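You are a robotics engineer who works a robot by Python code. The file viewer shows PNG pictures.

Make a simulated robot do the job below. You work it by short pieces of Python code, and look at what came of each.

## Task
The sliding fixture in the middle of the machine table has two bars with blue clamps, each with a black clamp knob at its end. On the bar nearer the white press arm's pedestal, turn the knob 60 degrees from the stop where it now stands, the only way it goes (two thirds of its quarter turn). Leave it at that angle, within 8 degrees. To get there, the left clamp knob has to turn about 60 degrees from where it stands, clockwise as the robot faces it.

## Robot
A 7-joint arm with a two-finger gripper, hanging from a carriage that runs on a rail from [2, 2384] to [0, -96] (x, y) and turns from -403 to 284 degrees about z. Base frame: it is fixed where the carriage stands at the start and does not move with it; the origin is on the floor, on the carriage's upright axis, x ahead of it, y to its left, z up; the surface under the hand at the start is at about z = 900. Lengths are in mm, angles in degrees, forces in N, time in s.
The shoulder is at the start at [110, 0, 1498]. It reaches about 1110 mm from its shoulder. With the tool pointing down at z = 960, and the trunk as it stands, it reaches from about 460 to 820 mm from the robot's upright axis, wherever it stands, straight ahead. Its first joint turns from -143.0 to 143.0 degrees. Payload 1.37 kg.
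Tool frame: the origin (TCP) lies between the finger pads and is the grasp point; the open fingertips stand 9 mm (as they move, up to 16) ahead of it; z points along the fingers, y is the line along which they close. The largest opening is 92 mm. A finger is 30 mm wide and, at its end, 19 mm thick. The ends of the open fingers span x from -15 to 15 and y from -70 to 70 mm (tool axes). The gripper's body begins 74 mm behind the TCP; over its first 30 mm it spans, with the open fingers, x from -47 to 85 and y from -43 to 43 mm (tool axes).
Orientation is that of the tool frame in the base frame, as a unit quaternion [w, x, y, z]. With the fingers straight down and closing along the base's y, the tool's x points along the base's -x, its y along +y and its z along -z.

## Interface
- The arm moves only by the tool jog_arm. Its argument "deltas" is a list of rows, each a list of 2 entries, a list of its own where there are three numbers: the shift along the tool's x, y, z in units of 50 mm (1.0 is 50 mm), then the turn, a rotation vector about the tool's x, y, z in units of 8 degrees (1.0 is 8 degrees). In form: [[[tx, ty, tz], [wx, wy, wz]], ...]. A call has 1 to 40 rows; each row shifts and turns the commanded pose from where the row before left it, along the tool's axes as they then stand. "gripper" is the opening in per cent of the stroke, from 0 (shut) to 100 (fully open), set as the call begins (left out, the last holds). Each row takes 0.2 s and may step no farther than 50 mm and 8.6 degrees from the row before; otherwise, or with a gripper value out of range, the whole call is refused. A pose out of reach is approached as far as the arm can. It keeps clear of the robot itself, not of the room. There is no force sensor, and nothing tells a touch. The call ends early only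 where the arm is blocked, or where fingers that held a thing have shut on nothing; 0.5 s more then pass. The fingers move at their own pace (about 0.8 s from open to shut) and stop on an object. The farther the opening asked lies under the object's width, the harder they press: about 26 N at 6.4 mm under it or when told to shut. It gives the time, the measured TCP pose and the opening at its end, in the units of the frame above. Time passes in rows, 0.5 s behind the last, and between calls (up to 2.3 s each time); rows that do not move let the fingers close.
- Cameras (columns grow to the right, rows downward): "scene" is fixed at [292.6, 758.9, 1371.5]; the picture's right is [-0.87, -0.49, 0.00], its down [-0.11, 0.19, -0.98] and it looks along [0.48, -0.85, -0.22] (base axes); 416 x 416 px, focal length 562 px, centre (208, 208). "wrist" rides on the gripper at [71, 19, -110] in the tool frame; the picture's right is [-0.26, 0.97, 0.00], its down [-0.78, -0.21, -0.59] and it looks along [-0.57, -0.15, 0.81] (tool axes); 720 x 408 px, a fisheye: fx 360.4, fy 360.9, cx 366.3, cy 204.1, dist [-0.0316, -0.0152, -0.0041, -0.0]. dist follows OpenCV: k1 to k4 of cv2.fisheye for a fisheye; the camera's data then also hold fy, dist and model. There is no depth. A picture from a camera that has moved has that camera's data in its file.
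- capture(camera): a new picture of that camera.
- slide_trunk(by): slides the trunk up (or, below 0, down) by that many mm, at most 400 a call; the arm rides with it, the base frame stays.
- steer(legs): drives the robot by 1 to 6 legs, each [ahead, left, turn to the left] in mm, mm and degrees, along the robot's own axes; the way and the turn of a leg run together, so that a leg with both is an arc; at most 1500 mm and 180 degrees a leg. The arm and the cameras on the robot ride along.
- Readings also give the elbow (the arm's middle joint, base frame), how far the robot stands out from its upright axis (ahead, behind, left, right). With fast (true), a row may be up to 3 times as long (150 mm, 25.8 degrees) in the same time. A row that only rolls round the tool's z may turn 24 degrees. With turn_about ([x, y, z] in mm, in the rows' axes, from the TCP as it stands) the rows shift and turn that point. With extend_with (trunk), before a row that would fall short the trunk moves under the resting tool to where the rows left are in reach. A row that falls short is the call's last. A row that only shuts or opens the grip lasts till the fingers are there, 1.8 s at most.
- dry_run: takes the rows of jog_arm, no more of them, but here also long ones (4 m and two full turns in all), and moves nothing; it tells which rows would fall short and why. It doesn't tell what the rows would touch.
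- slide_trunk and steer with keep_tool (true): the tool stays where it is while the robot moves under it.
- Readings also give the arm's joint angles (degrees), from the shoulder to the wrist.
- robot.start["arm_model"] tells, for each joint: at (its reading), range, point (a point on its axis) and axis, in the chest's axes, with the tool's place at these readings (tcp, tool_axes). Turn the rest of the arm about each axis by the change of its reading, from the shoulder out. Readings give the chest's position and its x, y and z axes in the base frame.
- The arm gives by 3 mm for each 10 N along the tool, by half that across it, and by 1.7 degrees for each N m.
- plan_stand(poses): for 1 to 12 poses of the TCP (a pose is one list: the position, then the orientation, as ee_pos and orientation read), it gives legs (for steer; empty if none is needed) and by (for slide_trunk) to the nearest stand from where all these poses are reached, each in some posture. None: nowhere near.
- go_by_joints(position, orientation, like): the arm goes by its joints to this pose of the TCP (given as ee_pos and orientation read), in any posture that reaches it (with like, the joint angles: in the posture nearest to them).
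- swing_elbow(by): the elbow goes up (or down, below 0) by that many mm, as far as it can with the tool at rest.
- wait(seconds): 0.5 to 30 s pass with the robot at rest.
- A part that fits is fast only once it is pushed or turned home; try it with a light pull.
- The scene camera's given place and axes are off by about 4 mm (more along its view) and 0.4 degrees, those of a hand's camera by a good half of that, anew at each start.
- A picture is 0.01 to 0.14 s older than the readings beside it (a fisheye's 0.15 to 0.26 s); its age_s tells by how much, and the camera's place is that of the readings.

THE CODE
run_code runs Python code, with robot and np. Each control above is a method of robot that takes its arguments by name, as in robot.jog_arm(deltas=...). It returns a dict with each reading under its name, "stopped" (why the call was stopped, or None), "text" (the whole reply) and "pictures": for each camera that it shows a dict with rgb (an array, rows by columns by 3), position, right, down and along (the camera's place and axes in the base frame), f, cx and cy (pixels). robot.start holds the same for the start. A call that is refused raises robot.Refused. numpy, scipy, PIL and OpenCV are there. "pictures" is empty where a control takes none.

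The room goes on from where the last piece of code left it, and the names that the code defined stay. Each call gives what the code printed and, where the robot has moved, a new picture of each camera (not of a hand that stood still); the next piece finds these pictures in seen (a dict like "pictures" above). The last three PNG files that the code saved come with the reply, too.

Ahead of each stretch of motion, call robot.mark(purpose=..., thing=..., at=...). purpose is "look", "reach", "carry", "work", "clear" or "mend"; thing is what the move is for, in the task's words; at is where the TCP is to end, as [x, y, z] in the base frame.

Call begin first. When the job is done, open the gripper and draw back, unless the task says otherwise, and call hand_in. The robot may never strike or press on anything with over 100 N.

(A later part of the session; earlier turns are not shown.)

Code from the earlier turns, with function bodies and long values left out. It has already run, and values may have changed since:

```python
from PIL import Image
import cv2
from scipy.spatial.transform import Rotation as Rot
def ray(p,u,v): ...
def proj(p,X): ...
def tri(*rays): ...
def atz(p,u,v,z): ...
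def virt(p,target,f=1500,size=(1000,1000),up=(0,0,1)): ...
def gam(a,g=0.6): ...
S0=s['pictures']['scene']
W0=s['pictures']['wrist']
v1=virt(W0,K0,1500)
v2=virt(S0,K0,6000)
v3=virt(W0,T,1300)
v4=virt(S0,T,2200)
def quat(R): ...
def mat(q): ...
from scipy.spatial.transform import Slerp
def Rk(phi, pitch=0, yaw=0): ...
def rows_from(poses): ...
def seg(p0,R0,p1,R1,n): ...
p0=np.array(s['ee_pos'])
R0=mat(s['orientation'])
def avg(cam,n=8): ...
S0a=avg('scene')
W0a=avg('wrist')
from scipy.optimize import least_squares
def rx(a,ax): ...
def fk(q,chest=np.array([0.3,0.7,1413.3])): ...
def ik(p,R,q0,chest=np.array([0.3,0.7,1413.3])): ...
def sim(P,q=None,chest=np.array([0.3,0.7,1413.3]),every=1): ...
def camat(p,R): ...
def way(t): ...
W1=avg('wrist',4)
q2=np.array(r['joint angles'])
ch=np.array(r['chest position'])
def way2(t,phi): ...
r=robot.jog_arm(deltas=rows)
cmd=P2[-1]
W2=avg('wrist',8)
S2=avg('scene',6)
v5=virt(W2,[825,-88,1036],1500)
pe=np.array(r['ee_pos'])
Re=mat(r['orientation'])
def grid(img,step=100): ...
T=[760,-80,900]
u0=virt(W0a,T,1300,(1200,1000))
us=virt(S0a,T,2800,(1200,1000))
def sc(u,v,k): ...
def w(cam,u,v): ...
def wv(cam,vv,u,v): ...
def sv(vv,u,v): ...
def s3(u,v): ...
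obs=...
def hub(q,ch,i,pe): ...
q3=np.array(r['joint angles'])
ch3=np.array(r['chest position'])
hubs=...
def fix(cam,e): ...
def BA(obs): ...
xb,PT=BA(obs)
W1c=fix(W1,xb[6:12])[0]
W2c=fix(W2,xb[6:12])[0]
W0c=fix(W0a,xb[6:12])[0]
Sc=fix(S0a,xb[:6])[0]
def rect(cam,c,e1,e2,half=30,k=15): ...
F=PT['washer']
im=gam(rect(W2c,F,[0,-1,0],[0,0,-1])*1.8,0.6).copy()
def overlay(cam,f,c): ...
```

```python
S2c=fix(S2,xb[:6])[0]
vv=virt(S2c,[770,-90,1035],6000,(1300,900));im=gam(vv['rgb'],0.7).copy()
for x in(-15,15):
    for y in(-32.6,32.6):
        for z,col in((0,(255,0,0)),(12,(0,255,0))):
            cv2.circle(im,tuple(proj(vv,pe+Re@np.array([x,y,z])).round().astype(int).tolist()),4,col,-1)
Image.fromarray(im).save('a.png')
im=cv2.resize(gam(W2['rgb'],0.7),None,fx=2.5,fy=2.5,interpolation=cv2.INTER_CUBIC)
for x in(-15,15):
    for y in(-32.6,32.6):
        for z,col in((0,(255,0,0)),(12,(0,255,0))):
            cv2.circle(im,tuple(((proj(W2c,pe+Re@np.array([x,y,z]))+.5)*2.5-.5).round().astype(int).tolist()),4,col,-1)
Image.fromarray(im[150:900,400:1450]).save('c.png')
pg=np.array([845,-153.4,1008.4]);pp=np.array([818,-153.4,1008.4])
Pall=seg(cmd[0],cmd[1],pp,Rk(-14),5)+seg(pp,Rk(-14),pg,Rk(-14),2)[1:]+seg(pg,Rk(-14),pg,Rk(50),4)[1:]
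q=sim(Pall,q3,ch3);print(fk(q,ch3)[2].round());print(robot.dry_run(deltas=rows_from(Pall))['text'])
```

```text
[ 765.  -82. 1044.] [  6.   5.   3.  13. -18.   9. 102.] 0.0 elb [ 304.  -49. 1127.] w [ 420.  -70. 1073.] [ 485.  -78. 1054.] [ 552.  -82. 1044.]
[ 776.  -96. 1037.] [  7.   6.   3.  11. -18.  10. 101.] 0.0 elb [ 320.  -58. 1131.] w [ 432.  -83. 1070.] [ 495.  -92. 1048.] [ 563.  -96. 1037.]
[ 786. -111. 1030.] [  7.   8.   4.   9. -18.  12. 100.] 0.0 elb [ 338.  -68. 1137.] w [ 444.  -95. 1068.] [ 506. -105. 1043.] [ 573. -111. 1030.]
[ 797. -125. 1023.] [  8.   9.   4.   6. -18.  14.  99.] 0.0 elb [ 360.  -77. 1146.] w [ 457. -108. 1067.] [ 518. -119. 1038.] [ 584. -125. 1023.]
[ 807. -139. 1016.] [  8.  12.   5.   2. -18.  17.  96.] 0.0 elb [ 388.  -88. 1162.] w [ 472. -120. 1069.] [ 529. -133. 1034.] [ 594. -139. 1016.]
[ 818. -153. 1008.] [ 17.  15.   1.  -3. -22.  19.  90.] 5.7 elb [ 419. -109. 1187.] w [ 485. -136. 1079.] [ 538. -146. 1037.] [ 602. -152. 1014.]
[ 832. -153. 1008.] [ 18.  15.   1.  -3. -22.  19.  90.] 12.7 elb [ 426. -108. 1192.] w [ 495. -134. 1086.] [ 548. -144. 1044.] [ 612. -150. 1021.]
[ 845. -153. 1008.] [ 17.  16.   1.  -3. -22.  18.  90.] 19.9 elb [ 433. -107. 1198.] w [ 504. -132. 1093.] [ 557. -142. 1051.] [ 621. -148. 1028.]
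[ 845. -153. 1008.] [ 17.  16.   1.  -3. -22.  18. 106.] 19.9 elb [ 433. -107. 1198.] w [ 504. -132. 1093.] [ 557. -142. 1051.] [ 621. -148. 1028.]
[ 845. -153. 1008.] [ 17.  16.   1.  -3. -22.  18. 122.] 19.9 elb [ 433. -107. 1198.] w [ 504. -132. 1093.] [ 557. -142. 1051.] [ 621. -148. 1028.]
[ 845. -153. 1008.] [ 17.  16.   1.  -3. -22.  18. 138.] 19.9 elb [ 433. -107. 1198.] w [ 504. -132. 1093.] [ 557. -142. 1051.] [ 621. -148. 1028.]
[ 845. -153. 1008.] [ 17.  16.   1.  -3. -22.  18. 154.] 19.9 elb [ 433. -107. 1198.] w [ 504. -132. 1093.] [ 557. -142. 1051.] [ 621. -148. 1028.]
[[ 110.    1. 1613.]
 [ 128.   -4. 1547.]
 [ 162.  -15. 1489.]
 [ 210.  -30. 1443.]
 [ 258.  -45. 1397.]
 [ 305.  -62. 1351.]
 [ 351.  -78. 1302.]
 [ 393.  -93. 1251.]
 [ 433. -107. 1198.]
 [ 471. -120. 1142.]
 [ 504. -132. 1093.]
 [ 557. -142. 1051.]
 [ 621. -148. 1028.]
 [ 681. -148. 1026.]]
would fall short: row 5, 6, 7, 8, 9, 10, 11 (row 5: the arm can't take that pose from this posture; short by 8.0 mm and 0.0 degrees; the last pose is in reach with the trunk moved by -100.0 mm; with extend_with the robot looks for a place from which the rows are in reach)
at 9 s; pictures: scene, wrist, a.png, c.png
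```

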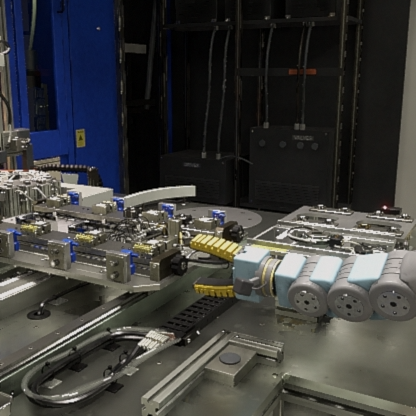

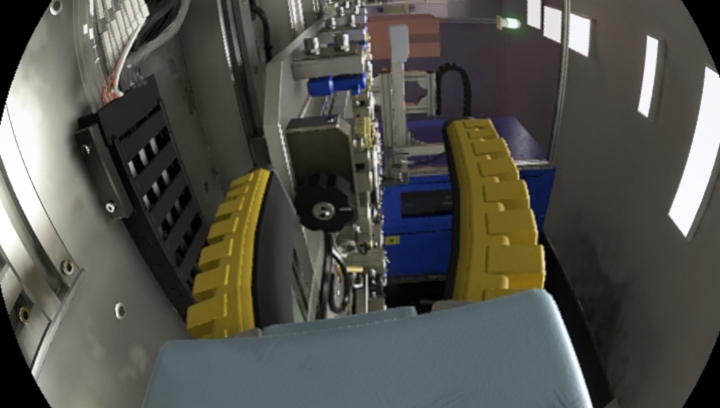

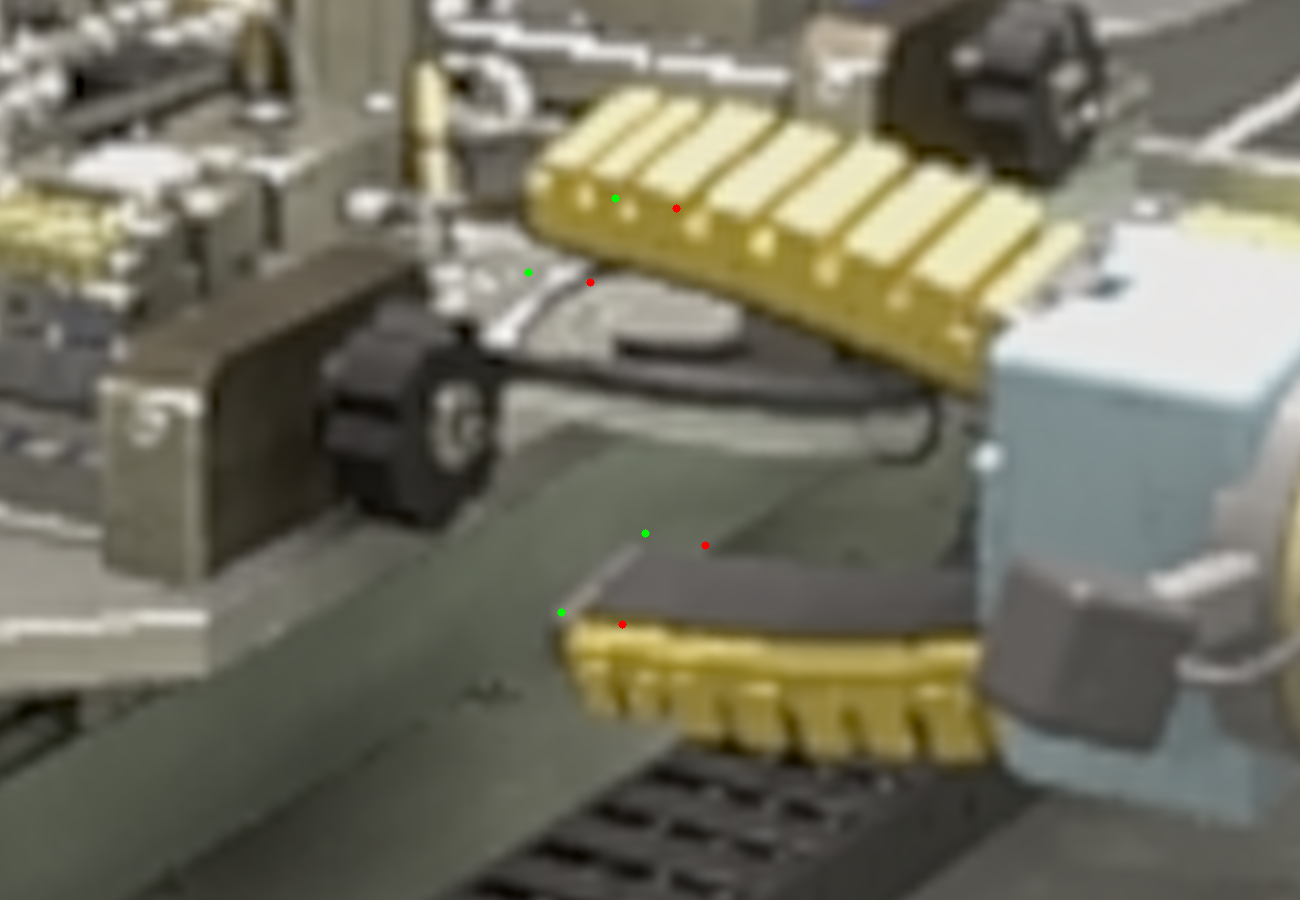

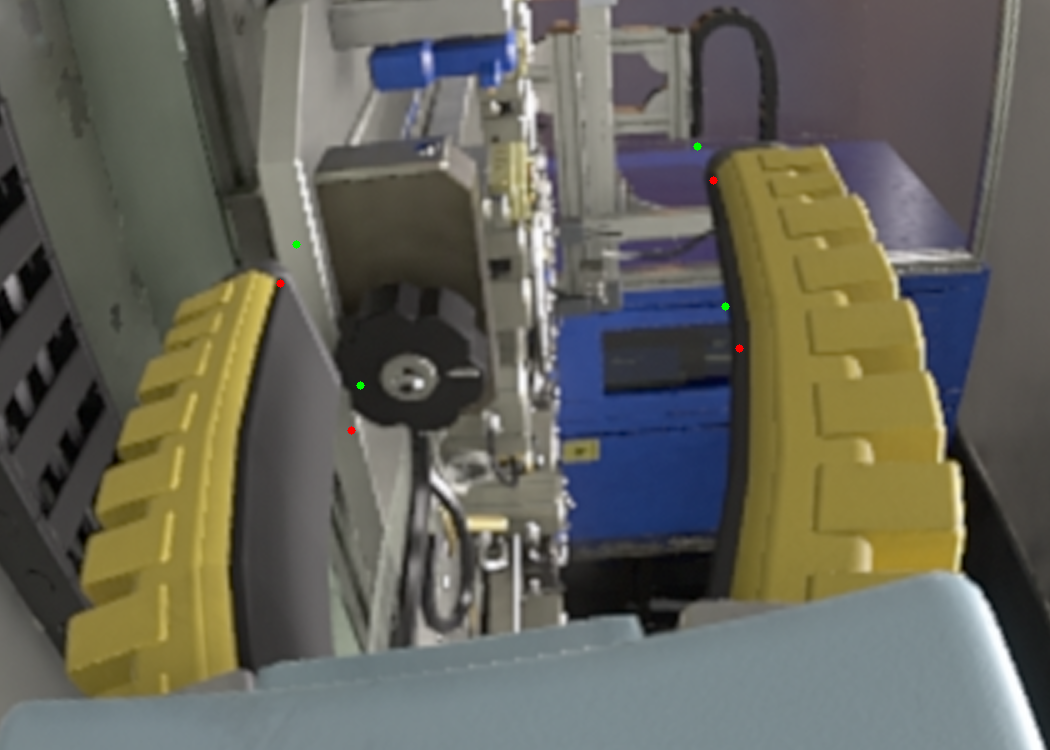

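```python
chn=ch3-np.array([0,0,80]);q=q3.copy()
for k in range(1,5): q,e=ik(cmd[0],cmd[1],q,ch3-np.array([0,0,20*k]))
q=sim(Pall,q,chn,2)
robot.mark(purpose="reach",thing="left clamp knob",at=[847,-153,1008])
r=robot.slide_trunk(by=-80,keep_tool=True);print(r['text'])
pe=np.array(r['ee_pos']);Re=mat(r['orientation'])
pp=np.array([824,-153.4,1008.4])
sl=Slerp([0,1],Rot.from_matrix([Re,Rk(-14)]));c1=np.array([790,-153.4,1008.4])
P3=[((1-t)**2*pe+2*t*(1-t)*c1+t*t*pp,sl(t).as_matrix()) for t in np.linspace(0,1,9)]
Pall=P3+seg(pp,Rk(-14),[848,-153.4,1008.4],Rk(-14),2)[1:]+seg([848,-153.4,1008.4],Rk(-14),[848,-153.4,1008.4],Rk(52),4)[1:]
d=robot.dry_run(deltas=rows_from(Pall))['text'];print(d)
assert 'every row' in d and r['stopped'] is None
r=robot.jog_arm(deltas=rows_from(P3));print(r['text'])
W3=avg('wrist',8);S3=avg('scene',6)
v6=virt(W3,F+[8,15,0],1300);Image.fromarray(gam(v6['rgb'],0.6)).save('a.png')
Image.fromarray(gam(virt(fix(S3,xb[:6])[0],[740,-150,1010],3500,(1400,900))['rgb'],0.7)).save('b.png')
```

```text
[ 765.  -82. 1044.] [ -0.   3.   8.  19. -15.   2. 111.] 0.0 elb [ 288.  -69. 1065.] w [ 416.  -78. 1051.] [ 484.  -81. 1046.] [ 552.  -82. 1044.]
[ 786. -111. 1030.] [ -1.   4.   9.  16. -15.   5. 111.] 0.0 elb [ 313.  -84. 1071.] w [ 438. -101. 1044.] [ 505. -108. 1035.] [ 573. -111. 1030.]
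[ 807. -139. 1016.] [ -1.   7.  10.  12. -16.   8. 111.] 0.0 elb [ 342.  -96. 1079.] w [ 461. -124. 1038.] [ 527. -134. 1023.] [ 594. -139. 1016.]
[ 832. -153. 1008.] [ -2.   9.  11.   9. -17.  10. 109.] 0.0 elb [ 376.  -99. 1092.] w [ 487. -134. 1038.] [ 551. -147. 1018.] [ 618. -153. 1008.]
[ 845. -153. 1008.] [ -2.  11.  11.   7. -16.  11. 124.] 0.1 elb [ 394.  -96. 1101.] w [ 502. -133. 1041.] [ 565. -146. 1019.] [ 632. -153. 1008.]
[ 845. -153. 1008.] [ -4.  11.  11.   7. -14.  11. 156.] 0.1 elb [ 394.  -96. 1102.] w [ 502. -133. 1042.] [ 565. -146. 1020.] [ 632. -153. 1008.]
[ 845. -153. 1008.] [ -5.  11.  12.   6. -14.  11. 171.] 0.1 elb [ 395.  -95. 1103.] w [ 502. -133. 1042.] [ 565. -146. 1020.] [ 632. -153. 1008.]
time_s: 10.8
ee_pos: [765.1, -81.8, 1044.8]
orientation: [0.54, 0.455, 0.541, 0.457]
grip_width: 65.3
joint angles: [0.5, 2.6, 7.5, 19.0, -21.5, 2.4, 116.5]
elbow: [287.1, -69.3, 1063.4]
trunk travel left (down, up): [-450.0, 131.0]
robot x, y, heading: [-1.6, 1.7, -0.1]
stands out: [780.0, 140.0, 100.0, 145.0]
chest position: [-1.0, 0.5, 1532.1]
chest axes: [[1.0, 0.0, -0.0001], [0.0, 1.0, 0.0], [0.0001, 0.0, 1.0]]
every row is in reach
time_s: 12.9
ee_pos: [821.4, -154.5, 1007.7]
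orientation: [0.562, 0.433, 0.555, 0.434]
grip_width: 65.3
joint angles: [3.5, 8.7, 8.2, 9.8, -21.4, 9.6, 109.6]
elbow: [365.1, -99.3, 1086.3]
joints allow a turn about the tool's z of: [60.0, -290.0]
trunk travel left (down, up): [-450.0, 131.0]
robot x, y, heading: [-1.6, 1.7, -0.1]
stands out: [838.0, 140.0, 100.0, 216.0]
chest position: [-1.2, 0.5, 1532.4]
chest axes: [[1.0, 0.0, -0.0002], [0.0, 1.0, 0.0], [0.0002, 0.0, 1.0]]
at 13 s; pictures: scene, wrist, a.png, b.png
```

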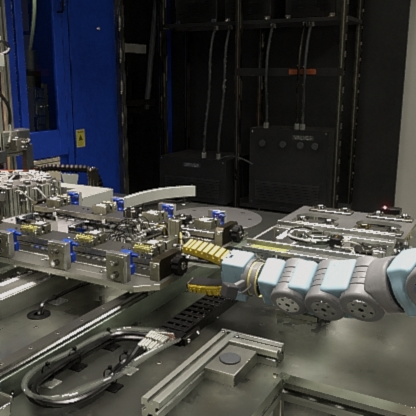

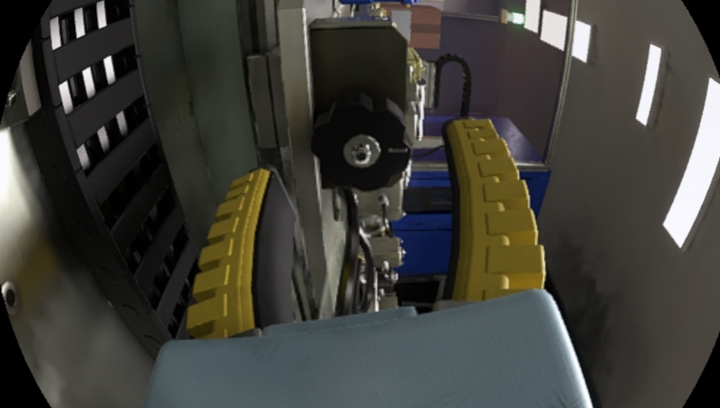

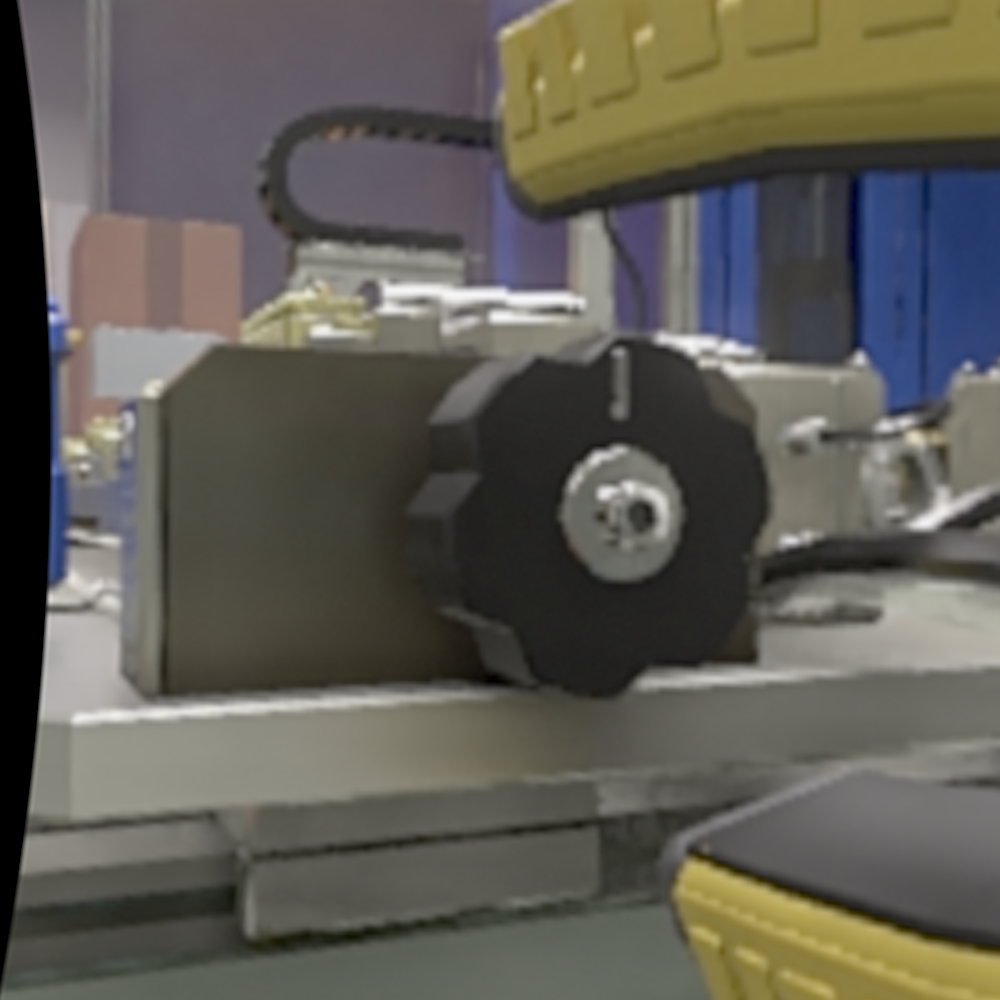

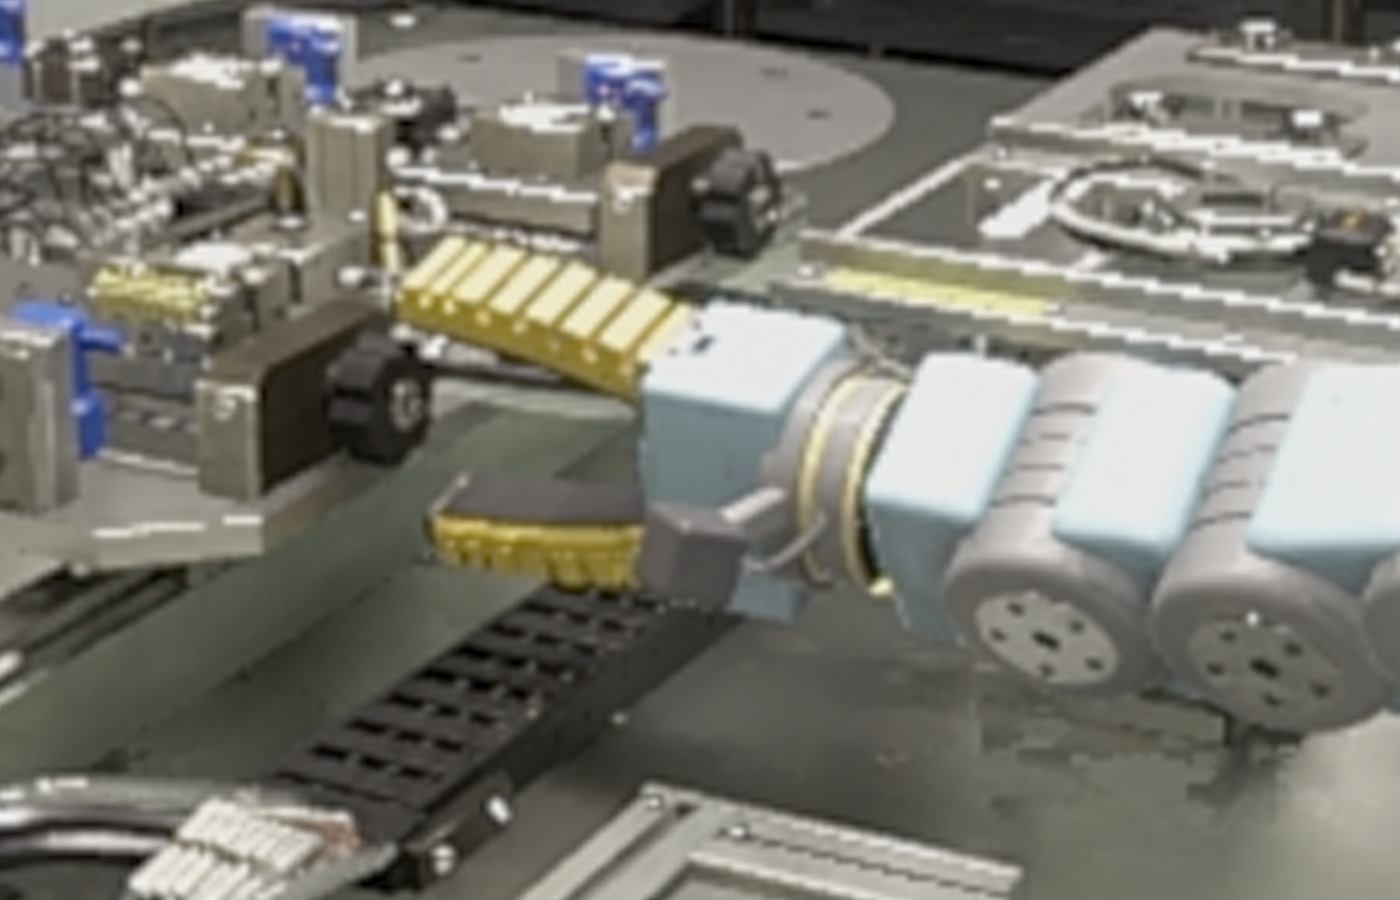

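```python
pe=np.array(r['ee_pos']);Re=mat(r['orientation']);q4=np.array(r['joint angles']);ch4=np.array(r['chest position'])
cap=robot.capture(camera='wrist');print(cap['text'])
print(W3['position'],Re.T@(W3['position']-pe),R0.T@(W0['position']-p0))
obs['washer'].append(wv(W3,v6,622,514));obs['cap'].append(wv(W3,v6,640,514))
obs['blk_tr'].append(wv(W3,v6,162,397));obs['blk_br'].append(wv(W3,v6,162,696));obs['blk_bl'].append(wv(W3,v6,121,672))
obs['plate'].append(wv(W3,v6,72,720));obs['plate_b'].append(wv(W3,v6,72,822))
xb,PT=BA(obs)
W3c=fix(W3,xb[6:12])[0];F=PT['washer']
im=gam(rect(W3c,F+[1.5,0,0],[0,-1,0],[0,0,-1])*2.5,0.7).copy()
for rr in(18,21):cv2.circle(im,(450,450),rr*15,(255,0,0),1)
Image.fromarray(im).save('a.png')
```

```text
taken
[ 712.3  -79.  1009.2] [  72.00784004   20.96844958 -109.45549367] [  71.35985724   20.14275986 -111.        ]
scene [-1.95 -1.63 -4.35 -0.33  0.79  0.54] wrist [ 0.33  3.81  1.77 -0.48 -0.13  0.19] [1.32 1.45 1.49 0.17 0.12 0.22] h 45.3
A [ 748.  -143.6  893.1] [2.1 3.5 3.4] [0.5, 1.3, 0.3]
B [ 694.2 -196.3  897. ] [2.  5.5 3.6] [1.0, 0.8, 0.1]
C [789.6  27.4 896.7] [1.5 1.4 1.8] [1.4, 1.0, 0.6]
br1 [778.8 -91.2 903.4] [1.9 2.1 2.2] [0.2, 0.4, 1.0]
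br2 [779.1 -55.1 903.6] [1.7 1.7 1.9] [0.3, 0.3, 0.5]
L1 [718.5 -78.  925.6] [1.4 2.1 2.1] [0.1, 1.2, 0.3, 0.5]
L2 [686.8 -70.9 925.4] [1.3 2.2 2.1] [0.5, 0.5, 0.9, 1.5]
disc [667.9  -0.7 921.4] [1.2 3.  2.7] [0.8, 0.7, 0.4]
dblk [642.   38.1 915.6] [1.1 2.7 2.6] [1.0, 0.7, 0.8]
cap [ 847.1 -158.9 1006.8] [2.  2.  1.3] [0.4, 1.0, 1.2, 0.3]
washer [ 849.1 -157.7 1006.8] [2.5 2.2 1.3] [0.6, 0.8, 0.3]
blk_tr [ 873.6 -107.4 1021.9] [1.8 1.6 1.3] [0.3, 0.1, 1.3, 1.4]
blk_br [ 874.9 -107.6  985.3] [1.9 1.6 1.5] [0.5, 0.4, 1.3, 1.5]
blk_bl [ 893.3 -105.1  986. ] [2.  1.7 1.5] [0.3, 0.5, 2.2, 1.4]
plate [865.9 -96.3 984.2] [1.8 1.6 1.4] [0.1, 0.5, 1.7, 1.0]
plate_b [866.1 -96.3 972.9] [1.9 1.6 1.5] [0.4, 0.1, 2.3, 1.5]
sign [ 2258.1 -1483.6  1070.4] [47.1 49.   5.3] [0.3, 0.5]
grom [1116.1  -19.4  900.5] [6.5 5.  4.3] [0.2, 0.2]
lamp [2209.5 -231.2 1683.8] [43.  10.8 15.9] [1.0, 1.1]
st_corner [ 761.1 -246.4 1035. ] [3.6 8.6 3.6] [0.1, 0.1]
st_tag [ 749.9 -241.4  966.1] [3.3 8.1 4. ] [0.4, 0.3]
st_yellow [ 742.3 -248.7 1039. ] [3.3 8.3 3.4] [0.2, 0.2]
st_footL [ 687.8 -254.7  897. ] [2.1 6.2 3.8] [0.8, 0.1, 0.4]
st_footR [ 600.5 -261.1  892.9] [1.6 6.1 3.7] [0.2, 1.2, 1.9]
bbox [ 838.6 -296.   998.5] [ 5.1 10.9  4.6] [0.2, 0.1]
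[0.7, 1.2, 1.6, 0.1, 0.4]
at 13 s; pictures: a.png
```

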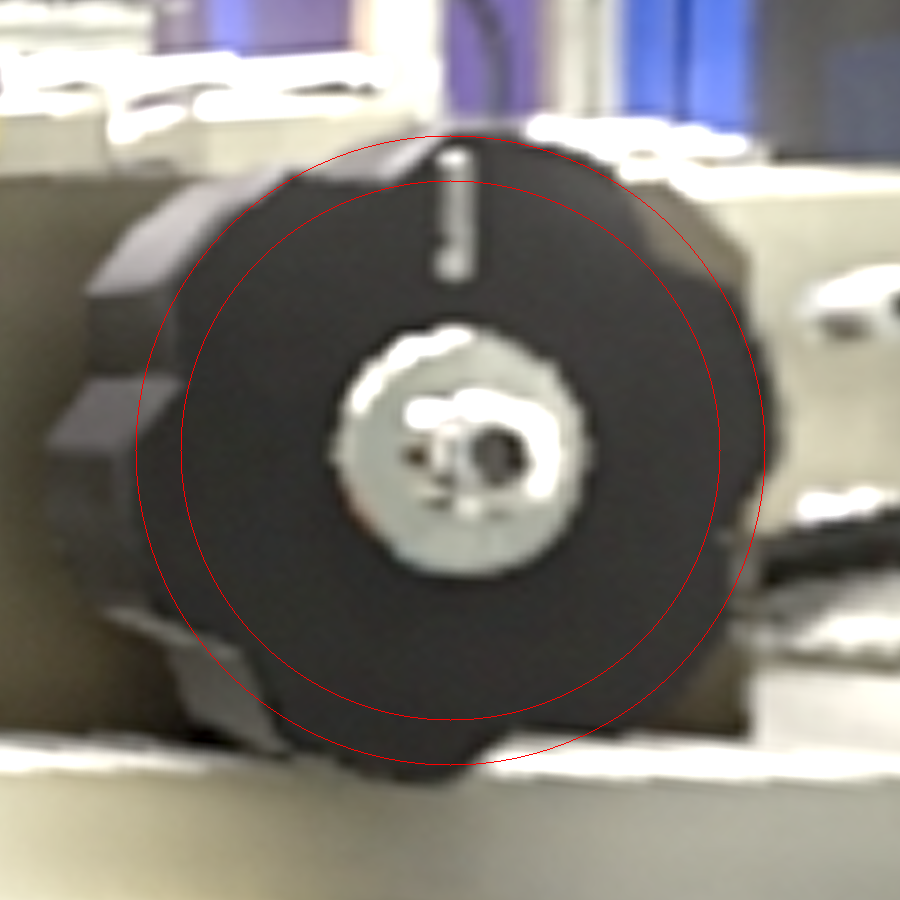

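```python
# virtual views were made with the first corrected scene camera; go back to raw pixels
vb3=virt(dict(S2c,rgb=S3['rgb']),[740,-150,1010],3500,(1400,900))
def sraw(vv,u,v):
    o,d=ray(vv,u,v);uv=proj(S2c,o+1000*d);return ('s',S0,ray(S0,*uv)[1])
pe3=np.array([765.3,-81.3,1044.4]);Re3=Rk(-10)
hubs2=hubs+[(hub(q4,ch4,12,pe),sraw(vb3,1046,640)),(hub(q4,ch4,11,pe),sraw(vb3,1265,665))]
hidx=[1,1,2,2,2,3,3]
Ws=[W0,W1,W2,W3];TP=[(p0,R0),(np.array([731.9,186.5,1126.8]),mat([0.229,0.388,0.868,0.211])),(pe3,mat([0.541,0.455,0.54,0.457])),(pe,Re)]
for Wi,(a,B) in zip(Ws,TP): print((B.T@(Wi['position']-a)).round(1),(B.T@Wi['along']).round(4),(B.T@Wi['right']).round(4))
tips=[(3,(1,-1),wv(W3,v6,690,843)),(3,(-1,-1),wv(W3,v6,872,770)),(3,(1,1),wv(W3,v6,540,220)),
      (2,(1,-1),sraw(vv,572,620)),(2,(-1,-1),sraw(vv,642,548)),(2,(1,1),sraw(vv,538,243)),
      (3,(1,-1),sraw(vb3,431,515)),(3,(-1,-1),sraw(vb3,468,474)),(3,(1,1),sraw(vb3,399,320))]
cm=np.mean([B.T@(Wi['position']-a) for Wi,(a,B) in zip(Ws,TP)],0)
def BA2(obs):
    names=list(obs);X0=np.array([PT[n] if n in PT else tri(*[(o[1]['position'],o[2]) for o in obs[n]])[0] for n in names]);nW=len(Ws);k0=16+6*nW
    def res1(X,o,x):
        c,dR=fix(o[1],x[:6] if o[0]=='s' else x[6:12]);d=dR@o[2];pos=c['position']
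        if o[0]=='w':
            i=[j for j,Wi in enumerate(Ws) if Wi is o[1]][0];e=x[16+6*i:22+6*i];pos=pos+e[:3];d=d+np.cross(np.radians(e[3:]),d)
        v=X-pos;n=np.linalg.norm(v)
        return np.cross(v/n,d)/np.hypot((0.6/562 if o[0]=='s' else 0.7/360),0.3/n)
    def tipres(x):
        return [res1(Ws[i]['position']+x[16+6*i:19+6*i]+TP[i][1]@(np.array([sg[0]*x[13],sg[1]*x[14],x[15]])-[71,19,-110]),o,x)*(0.4 if o[0]=='w' else 0.7) for i,sg,o in tips]
    def f(x):
        X=x[k0:].reshape(-1,3);out=[x[:3]/[4,4,6],x[3:6]/0.4,x[6:9]/2.3,x[9:12]/0.25,[(x[12]-50)/10],(x[13:16]-[14,34,9])/3,(x[16:k0].reshape(-1,6)/[.8,.8,.8,.15,.15,.15]).ravel()]
        for n,Xi in zip(names,X):
            for o in obs[n]:out.append(res1(Xi,o,x))
        for (p,ax),o in hubs2: out.append(res1(p+ax*x[12],o,x)*0.5)
        return np.concatenate(out+tipres(x))
    sol=least_squares(f,np.r_[xb[:13],14,34,9,np.zeros(6*nW),X0.ravel()],loss='soft_l1');x=sol.x
    sd=np.sqrt(np.diag(np.linalg.inv(sol.jac.T@sol.jac)))
    print('scene',x[:6].round(2),'wrist',x[6:12].round(2),'h,tip',x[12:16].round(1));print(x[16:k0].reshape(-1,6).round(2))
    for i,n in enumerate(names):
        Xi=x[k0+3*i:k0+3+3*i]
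        if n in('cap','washer','blk_tr','blk_br','plate','st_corner','A','C'):print(n,Xi.round(1),sd[k0+3*i:k0+3+3*i].round(1),[round(float(np.linalg.norm(res1(Xi,o,x))),1) for o in obs[n]])
    print([round(float(np.linalg.norm(t)),1) for t in tipres(x)])
    return x,dict(zip(names,x[k0:].reshape(-1,3)))
xc,PT2=BA2(obs)
print('tcp by camera',W3['position']+xc[34:37]-Re@np.array([71,19,-110]),'read',pe)
```

```text
[  71.4   20.1 -111. ] [-0.567  -0.1546  0.8091] [-0.2641  0.9646 -0.0009]
[  71.8   20.  -110.8] [-0.5688 -0.1544  0.808 ] [-0.2613  0.9652  0.0004]
[  72.6   19.6 -111.7] [-0.57   -0.154   0.8071] [-0.2612  0.9653 -0.0002]
[  72.    21.  -109.5] [-0.5678 -0.1573  0.808 ] [-0.2626  0.9649  0.0033]
scene [-1.29 -3.08 -4.58 -0.46  0.75  0.21] wrist [ 1.09 -0.74 -4.88 -0.19  0.01 -0.14] h,tip [43.3 12.7 35.4 11.4]
[[ 0.3   0.28 -0.21  0.14 -0.05  0.06]
 [-0.18 -0.52  0.14 -0.23  0.33 -0.02]
 [-0.48  0.21 -0.81  0.04  0.12 -0.02]
 [ 0.6   0.1   0.96  0.01 -0.32  0.05]]
A [ 742.  -132.   899.5] [2.3 3.2 3.1] [0.3, 0.3, 0.1]
C [783.3  34.2 899.9] [1.9 1.5 1.7] [2.1, 0.9, 0.5]
cap [ 840.2 -147.4 1009.5] [2.1 1.8 1.2] [0.5, 0.8, 0.0, 0.2]
washer [ 841.1 -145.6 1009.5] [2.5 1.9 1.3] [0.4, 0.5, 0.3]
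blk_tr [ 867.4  -97.9 1023.7] [2.  1.6 1.3] [0.9, 0.8, 0.8, 0.6]
blk_br [868.4 -98.1 987.8] [2.1 1.6 1.3] [0.6, 0.8, 0.4, 0.2]
plate [859.3 -87.2 986.9] [2.  1.5 1.3] [0.1, 0.4, 0.1, 0.2]
st_corner [ 756.8 -237.7 1037.1] [3.4 8.  3.4] [0.2, 0.2]
[0.9, 0.9, 0.9, 0.2, 0.7, 0.9, 1.0, 1.2, 0.8]
tcp by camera [ 822.53473408 -152.94130151 1010.31990471] read [ 821.4 -154.5 1007.7]
at 13 s; pictures: none, as the robot has not moved
```

```python
dirv=np.array([0.87,-0.42,0.22])*1e6
f2=virt(W2,dirv,1100,(900,900));f3=virt(W3,dirv,1100,(900,900))
Image.fromarray(np.hstack([gam(f2['rgb'],0.7),gam(f3['rgb'],0.7)])).save('a.png')
g3=virt(W3,pe+Re@np.array([15,0,-20]),1100,(1000,1300));Image.fromarray(gam(g3['rgb'],0.8)).save('b.png')
h3=virt(S3,pe+Re@np.array([15,0,0]),8000,(1300,1100));Image.fromarray(gam(h3['rgb'],0.8)).save('c.png')
```

```text
at 13 s; pictures: a.png, b.png, c.png
```

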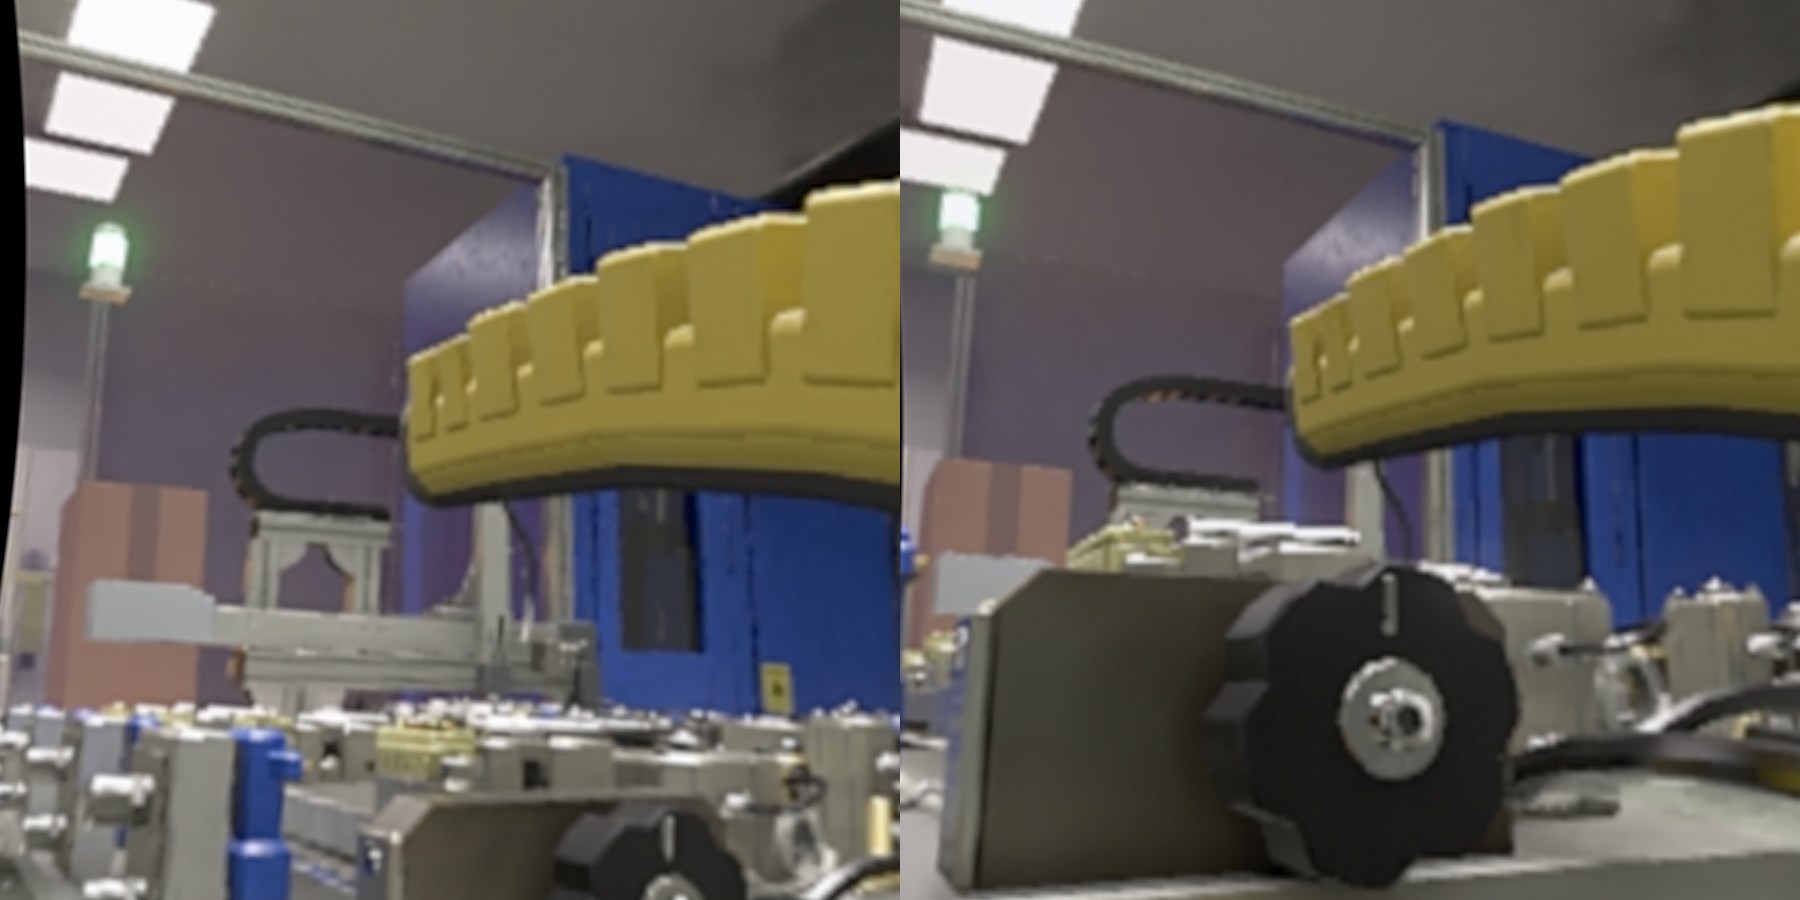

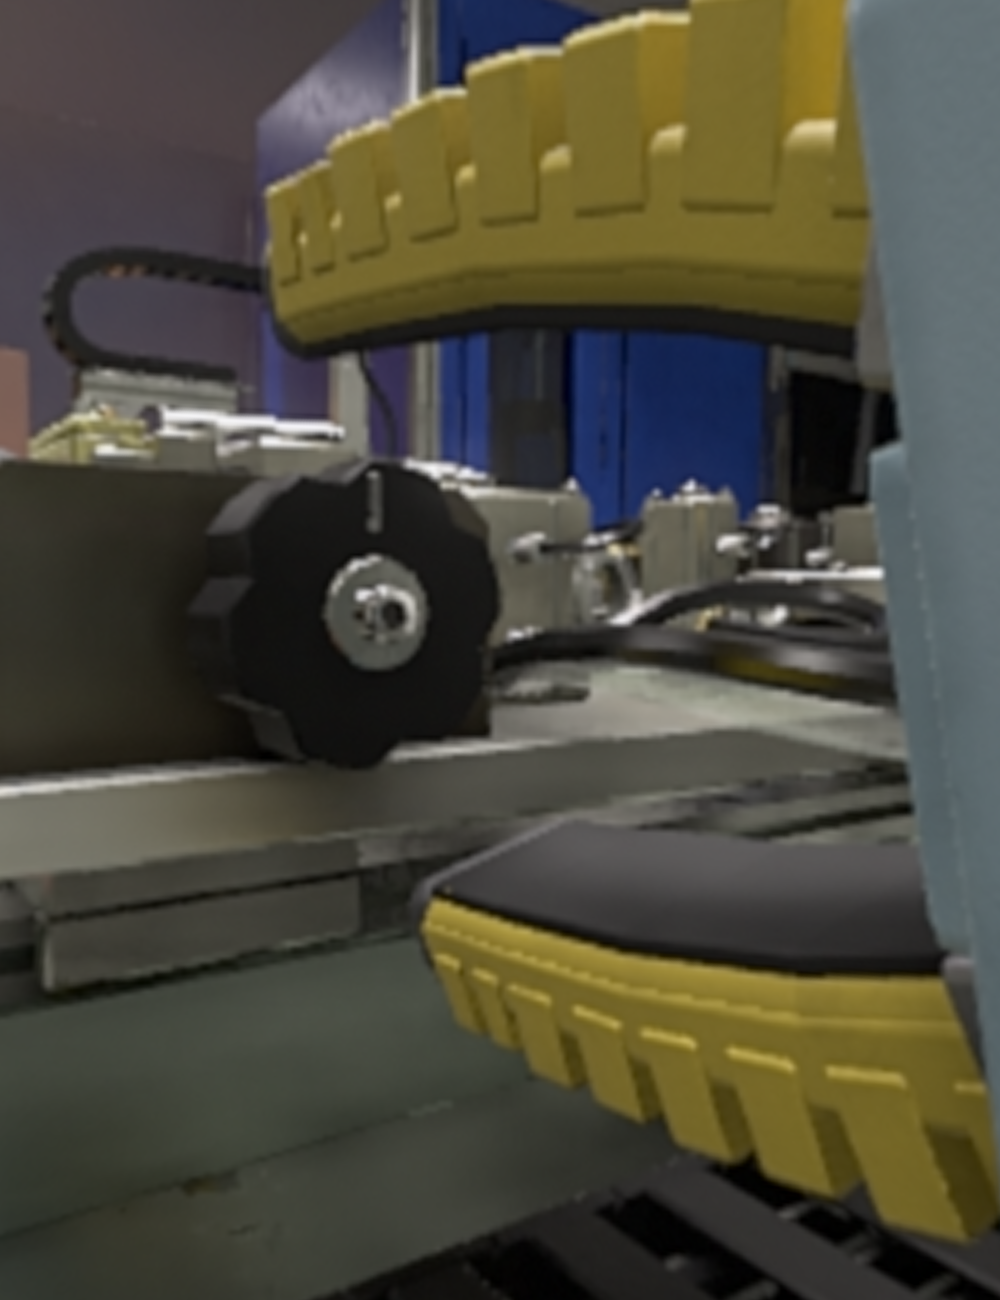

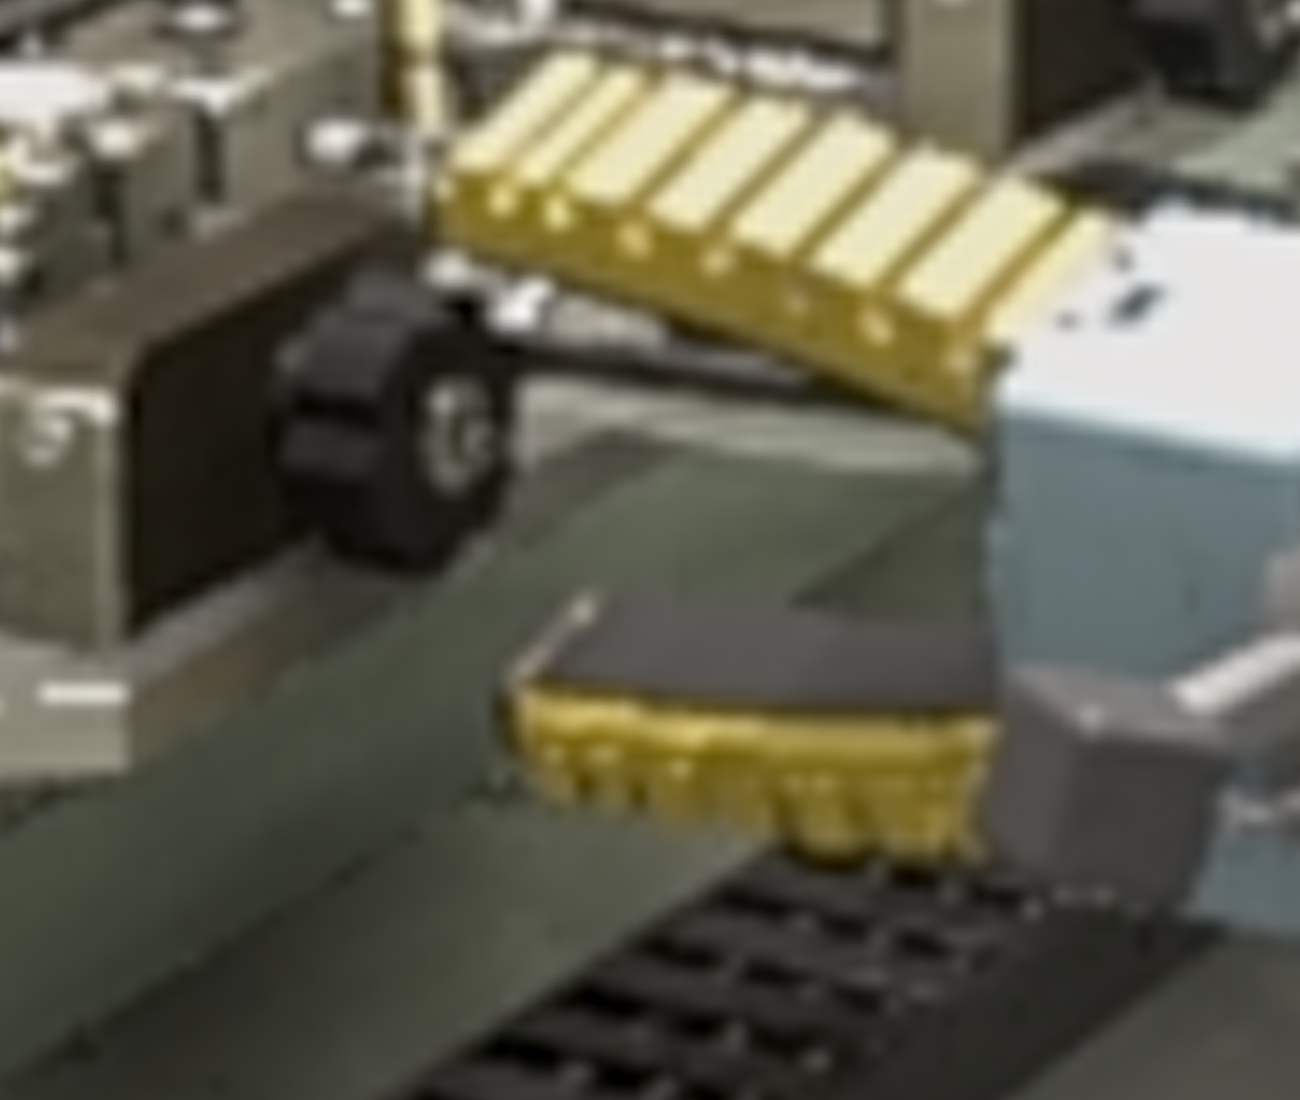

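```python
far=[((151,154),(129,144)),((113,201),(91,195)),((45,131),(20,120)),((128,160),(105,151)),((105,294),(55,259)),((566,154),(539,119)),((405,283),(384,265)),((206,491),(171,470)),((83,482),(43,459)),((91,581),(38,558)),((389,512),(359,484))]
for i,(a,b) in enumerate(far): obs['far%d'%i]=[wv(W2,f2,*a),wv(W3,f3,*b)]
obs['lamp']=[w(W1,1637,897),wv(W2,f2,108,245),wv(W3,f3,60,211)]
obs['far7'].append(w(W1,1487,845))
obs['mark']=[wv(W2,v5,792,554),wv(W3,v6,620,383)]
obs['chamf']=[wv(W2,v5,490,515),wv(W3,v6,214,347)]
obs['A']=obs['A'][:3]+[('w',W3,ray(W3,10,296)[1])]
G=lambda u,v:wv(W3,g3,u,v); H=lambda u,v:sv(h3,u,v)
tool=[ # (x prior, sd, [(sign x, sign y, obs)])
(15,.8,[(1,1,G(266,190)),(1,1,H(452,162)),(-1,1,H(562,52))]),
(15,.8,[(1,1,G(328,145)),(1,1,H(570,187)),(-1,1,H(672,76))]),
(15,.8,[(1,1,G(390,115)),(1,1,H(654,207)),(-1,1,H(757,96))]),
(15,.8,[(1,1,G(466,68)),(1,1,H(736,232)),(-1,1,H(838,115))]),
(15,.8,[(1,1,G(564,40)),(1,1,H(820,264)),(-1,1,H(922,146))]),
(13,2,[(1,1,G(393,201)),(1,1,H(635,236))]),(13,2,[(1,1,G(465,173)),(1,1,H(712,258))]),(13,2,[(1,1,G(670,136)),(1,1,H(876,324))]),(13,2,[(1,1,G(812,130)),(1,1,H(957,360))]),
(15,.8,[(1,1,G(411,240)),(1,-1,G(574,1010))]),(15,.8,[(1,1,G(481,223)),(1,-1,G(642,1033))]),(15,.8,[(1,1,G(575,213)),(1,-1,G(728,1052))]),(15,.8,[(1,1,G(686,208)),(1,-1,G(828,1074))]),(15,.8,[(1,1,G(771,209)),(1,-1,G(905,1082))]),
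(13,2,[(1,-1,G(440,890)),(-1,-1,G(575,820)),(1,-1,H(525,682)),(-1,-1,H(603,595))]),
]
def BA3(obs,usehub=True):
    names=list(obs);X0=np.array([PT2[n] if n in PT2 else tri(*[(o[1]['position'],o[2]) for o in obs[n]])[0] for n in names]);nW=len(Ws);k1=16+6*nW;k0=k1+3*len(tool)
    T0=[]
    for xp,_,ob in tool:
        o=Re.T@(W3['position']-pe);d=Re.T@ob[0][2][2];T0.append((o+d*(xp-o[0])/d[0])*[1,ob[0][1],1])
    def cams(x):
        c,dR=fix(S0,x[:6]);C={id(S0):(c['position'],dR)}
        for i,Wi in enumerate(Ws):
            c,dR=fix(Wi,x[6:12]);e=x[16+6*i:22+6*i];C[id(Wi)]=(c['position']+e[:3],Rot.from_rotvec(np.radians(e[3:])).as_matrix()@dR)
        return C
    def res1(X,o,C):
        pos,dR=C[id(o[1])];v=X-pos;n=np.sqrt(v@v)
        return (v/n-dR@o[2])/np.hypot((0.5/562 if o[0]=='s' else 0.6/360),0.3/n)
    def toolres(x,C):
        e=x[34:40];B=Rot.from_rotvec(np.radians(e[3:])).as_matrix()@Re
        return [res1(W3['position']+e[:3]+B@(x[k1+3*j:k1+3*j+3]*[sx,sy,1]-cm),o,C)*0.7 for j,(xp,sd,ob) in enumerate(tool) for sx,sy,o in ob]
    def f(x):
        C=cams(x);X=x[k0:].reshape(-1,3);out=[x[:3]/[3,3,6],x[3:6]/0.4,x[6:9]/[1.7,1.7,3],x[9:12]/0.22,[(x[12]-48)/10],x[13:16],(x[16:k1].reshape(-1,6)/[.7,.7,.7,.15,.15,.15]).ravel()]
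        for n,Xi in zip(names,X):
            for o in obs[n]:out.append(res1(Xi,o,C))
        if usehub:
            for (p,ax),o in hubs2: out.append(res1(p+ax*x[12],o,C)*0.4)
        out.append([(x[k1+3*j]-xp)/sd for j,(xp,sd,ob) in enumerate(tool)])
        return np.concatenate(out+toolres(x,C))
    sol=least_squares(f,np.r_[xc[:13],0,0,0,np.zeros(6*nW),np.ravel(T0),X0.ravel()],loss='soft_l1',x_scale='jac',max_nfev=60);x=sol.x
    sd=np.sqrt(np.diag(np.linalg.pinv(sol.jac.T@sol.jac)));C=cams(x)
    print('scene',x[:6].round(2),'wrist',x[6:12].round(2),'h',x[12].round(1),sol.cost);print(x[16:k1].reshape(-1,6).round(2))
    for i,n in enumerate(names):
        Xi=x[k0+3*i:k0+3+3*i];rs=[round(float(np.linalg.norm(res1(Xi,o,C))),1) for o in obs[n]]
        if n in('cap','washer','mark','blk_tr','blk_br','chamf','plate','st_corner','A','C') or max(rs)>2:print(n,Xi.round(1),sd[k0+3*i:k0+3+3*i].round(1),rs)
    print([round(float(np.linalg.norm(t)),1) for t in toolres(x,C)]);print(x[k1:k0].reshape(-1,3).round(1).tolist())
    return x,dict(zip(names,x[k0:].reshape(-1,3)))
xd,PT3=BA3(obs)
print('tcp by camera',W3['position']+xd[34:37]-Re@cm,'read',pe)
```

```text
scene [-1.19 -2.77 -4.3  -0.4   0.75  0.26] wrist [ 0.92  0.16 -3.44 -0.24 -0.01 -0.01] h 42.9 32.25771720788005
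[[ 0.21  0.16 -0.04  0.04 -0.03  0.06]
 [-0.25 -0.46  0.11 -0.31  0.24 -0.06]
 [-0.31  0.29 -0.61 -0.06  0.14 -0.03]
 [ 0.55  0.07  0.3   0.08 -0.65  0.03]]
A [ 742.1 -132.9  900.2] [1.4 1.6 1.8] [0.2, 0.4, 0.2, 0.3]
C [784.5  32.7 899.7] [1.5 1.  1.3] [2.5, 0.8, 0.5]
cap [ 841.3 -149.5 1009.3] [1.7 1.2 0.9] [0.4, 0.7, 0.2, 0.1]
washer [ 842.5 -147.9 1009.3] [2.  1.4 0.9] [0.4, 0.6, 0.3]
blk_tr [ 868.3  -99.8 1023.8] [1.6 1.  0.9] [1.0, 0.8, 1.1, 0.5]
blk_br [869.2 -99.8 987.9] [1.7 1.  1. ] [0.7, 0.7, 0.5, 0.1]
plate [860.2 -88.9 987. ] [1.5 1.  1. ] [0.1, 0.5, 0.3, 0.3]
st_corner [ 757.  -238.2 1037.7] [2.7 6.6 2.7] [0.3, 0.3]
mark [ 840.3 -146.5 1024.2] [2.6 1.7 0.9] [0.2, 0.1]
chamf [ 864.6 -105.5 1029.5] [2.6 1.2 1. ] [0.6, 0.5]
[0.6, 0.8, 0.4, 0.1, 0.4, 0.4, 0.1, 0.4, 0.4, 0.1, 0.5, 0.4, 0.1, 0.5, 0.4, 0.2, 0.4, 0.1, 0.2, 0.1, 0.2, 0.1, 0.2, 0.3, 0.3, 0.2, 0.2, 0.2, 0.2, 0.2, 0.2, 0.4, 0.5, 0.8, 0.9, 0.6, 0.9]
[[14.6, 52.7, 7.0], [15.0, 52.1, -10.3], [15.1, 50.9, -23.0], [15.1, 50.2, -35.7], [15.2, 47.6, -48.1], [13.7, 44.5, -18.4], [13.5, 43.5, -30.5], [13.6, 38.6, -55.4], [13.5, 35.2, -67.0], [15.2, 40.1, -22.5], [15.1, 38.6, -33.7], [15.0, 36.1, -45.7], [15.1, 33.4, -57.3], [14.9, 31.4, -64.4], [11.9, 35.2, 9.2]]
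tcp by camera [ 823.21914635 -154.17935557 1008.75429922] read [ 821.4 -154.5 1007.7]
at 13 s; pictures: none, as the robot has not moved
```

```python
pc=np.array([823.2,-154.2,1008.8]);Rc=Rk(-14);pg=np.array([843.7,-148.4,1009.2])
P4=[(pc,Rc),(pc+[7,3.5,.2],Rc),(pc+[14.5,5.5,.4],Rc),(pg,Rc),(pg,Rc)]
robot.mark(purpose="reach",thing="left clamp knob",at=pg.round().tolist())
r=robot.jog_arm(deltas=rows_from(P4));print(r['text'])
W4=avg('wrist',8);S4=avg('scene',6)
def show(W,S,r):
    pe=np.array(r['ee_pos']);Re=mat(r['orientation'])
    g=virt(W,pe+Re@np.array([0,0,0]),1300,(1000,1100));Image.fromarray(gam(g['rgb']*1.3,0.7)).save('a.png')
    h=virt(S,[822,-160,1000],8000,(1200,1000));Image.fromarray(gam(h['rgb'],0.7)).save('b.png')
    return g,h
g4,h4=show(W4,S4,r)
pe4=np.array(r['ee_pos']);Re4=mat(r['orientation'])
W4c=fix(W4,xd[6:12])[0];t4=W4['position']-Re4@cm
for z in(-4,0,4):
    o,d=ray(W4,*proj(W4c,t4+Re4@np.array([0,0,z])));print(z,proj(g4,o+100*d).round())
print(t4)
```

```text
time_s: 13.8
ee_pos: [843.0, -148.1, 1007.9]
orientation: [0.562, 0.435, 0.555, 0.433]
grip_width: 65.3
joint angles: [3.9, 10.2, 7.2, 8.0, -21.1, 10.3, 106.5]
elbow: [387.0, -94.7, 1093.7]
joints allow a turn about the tool's z of: [60.0, -280.0]
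trunk travel left (down, up): [-450.0, 131.0]
robot x, y, heading: [-1.6, 1.7, -0.1]
stands out: [859.0, 140.0, 100.0, 209.0]
chest position: [-1.0, 0.5, 1532.4]
chest axes: [[1.0, 0.0, 0.0001], [0.0, 1.0, 0.0], [-0.0001, 0.0, 1.0]]
-4 [542. 544.]
0 [521. 543.]
4 [500. 543.]
[ 842.91513735 -151.31609452 1009.38566285]
at 14 s; pictures: scene, wrist, a.png, b.png
```

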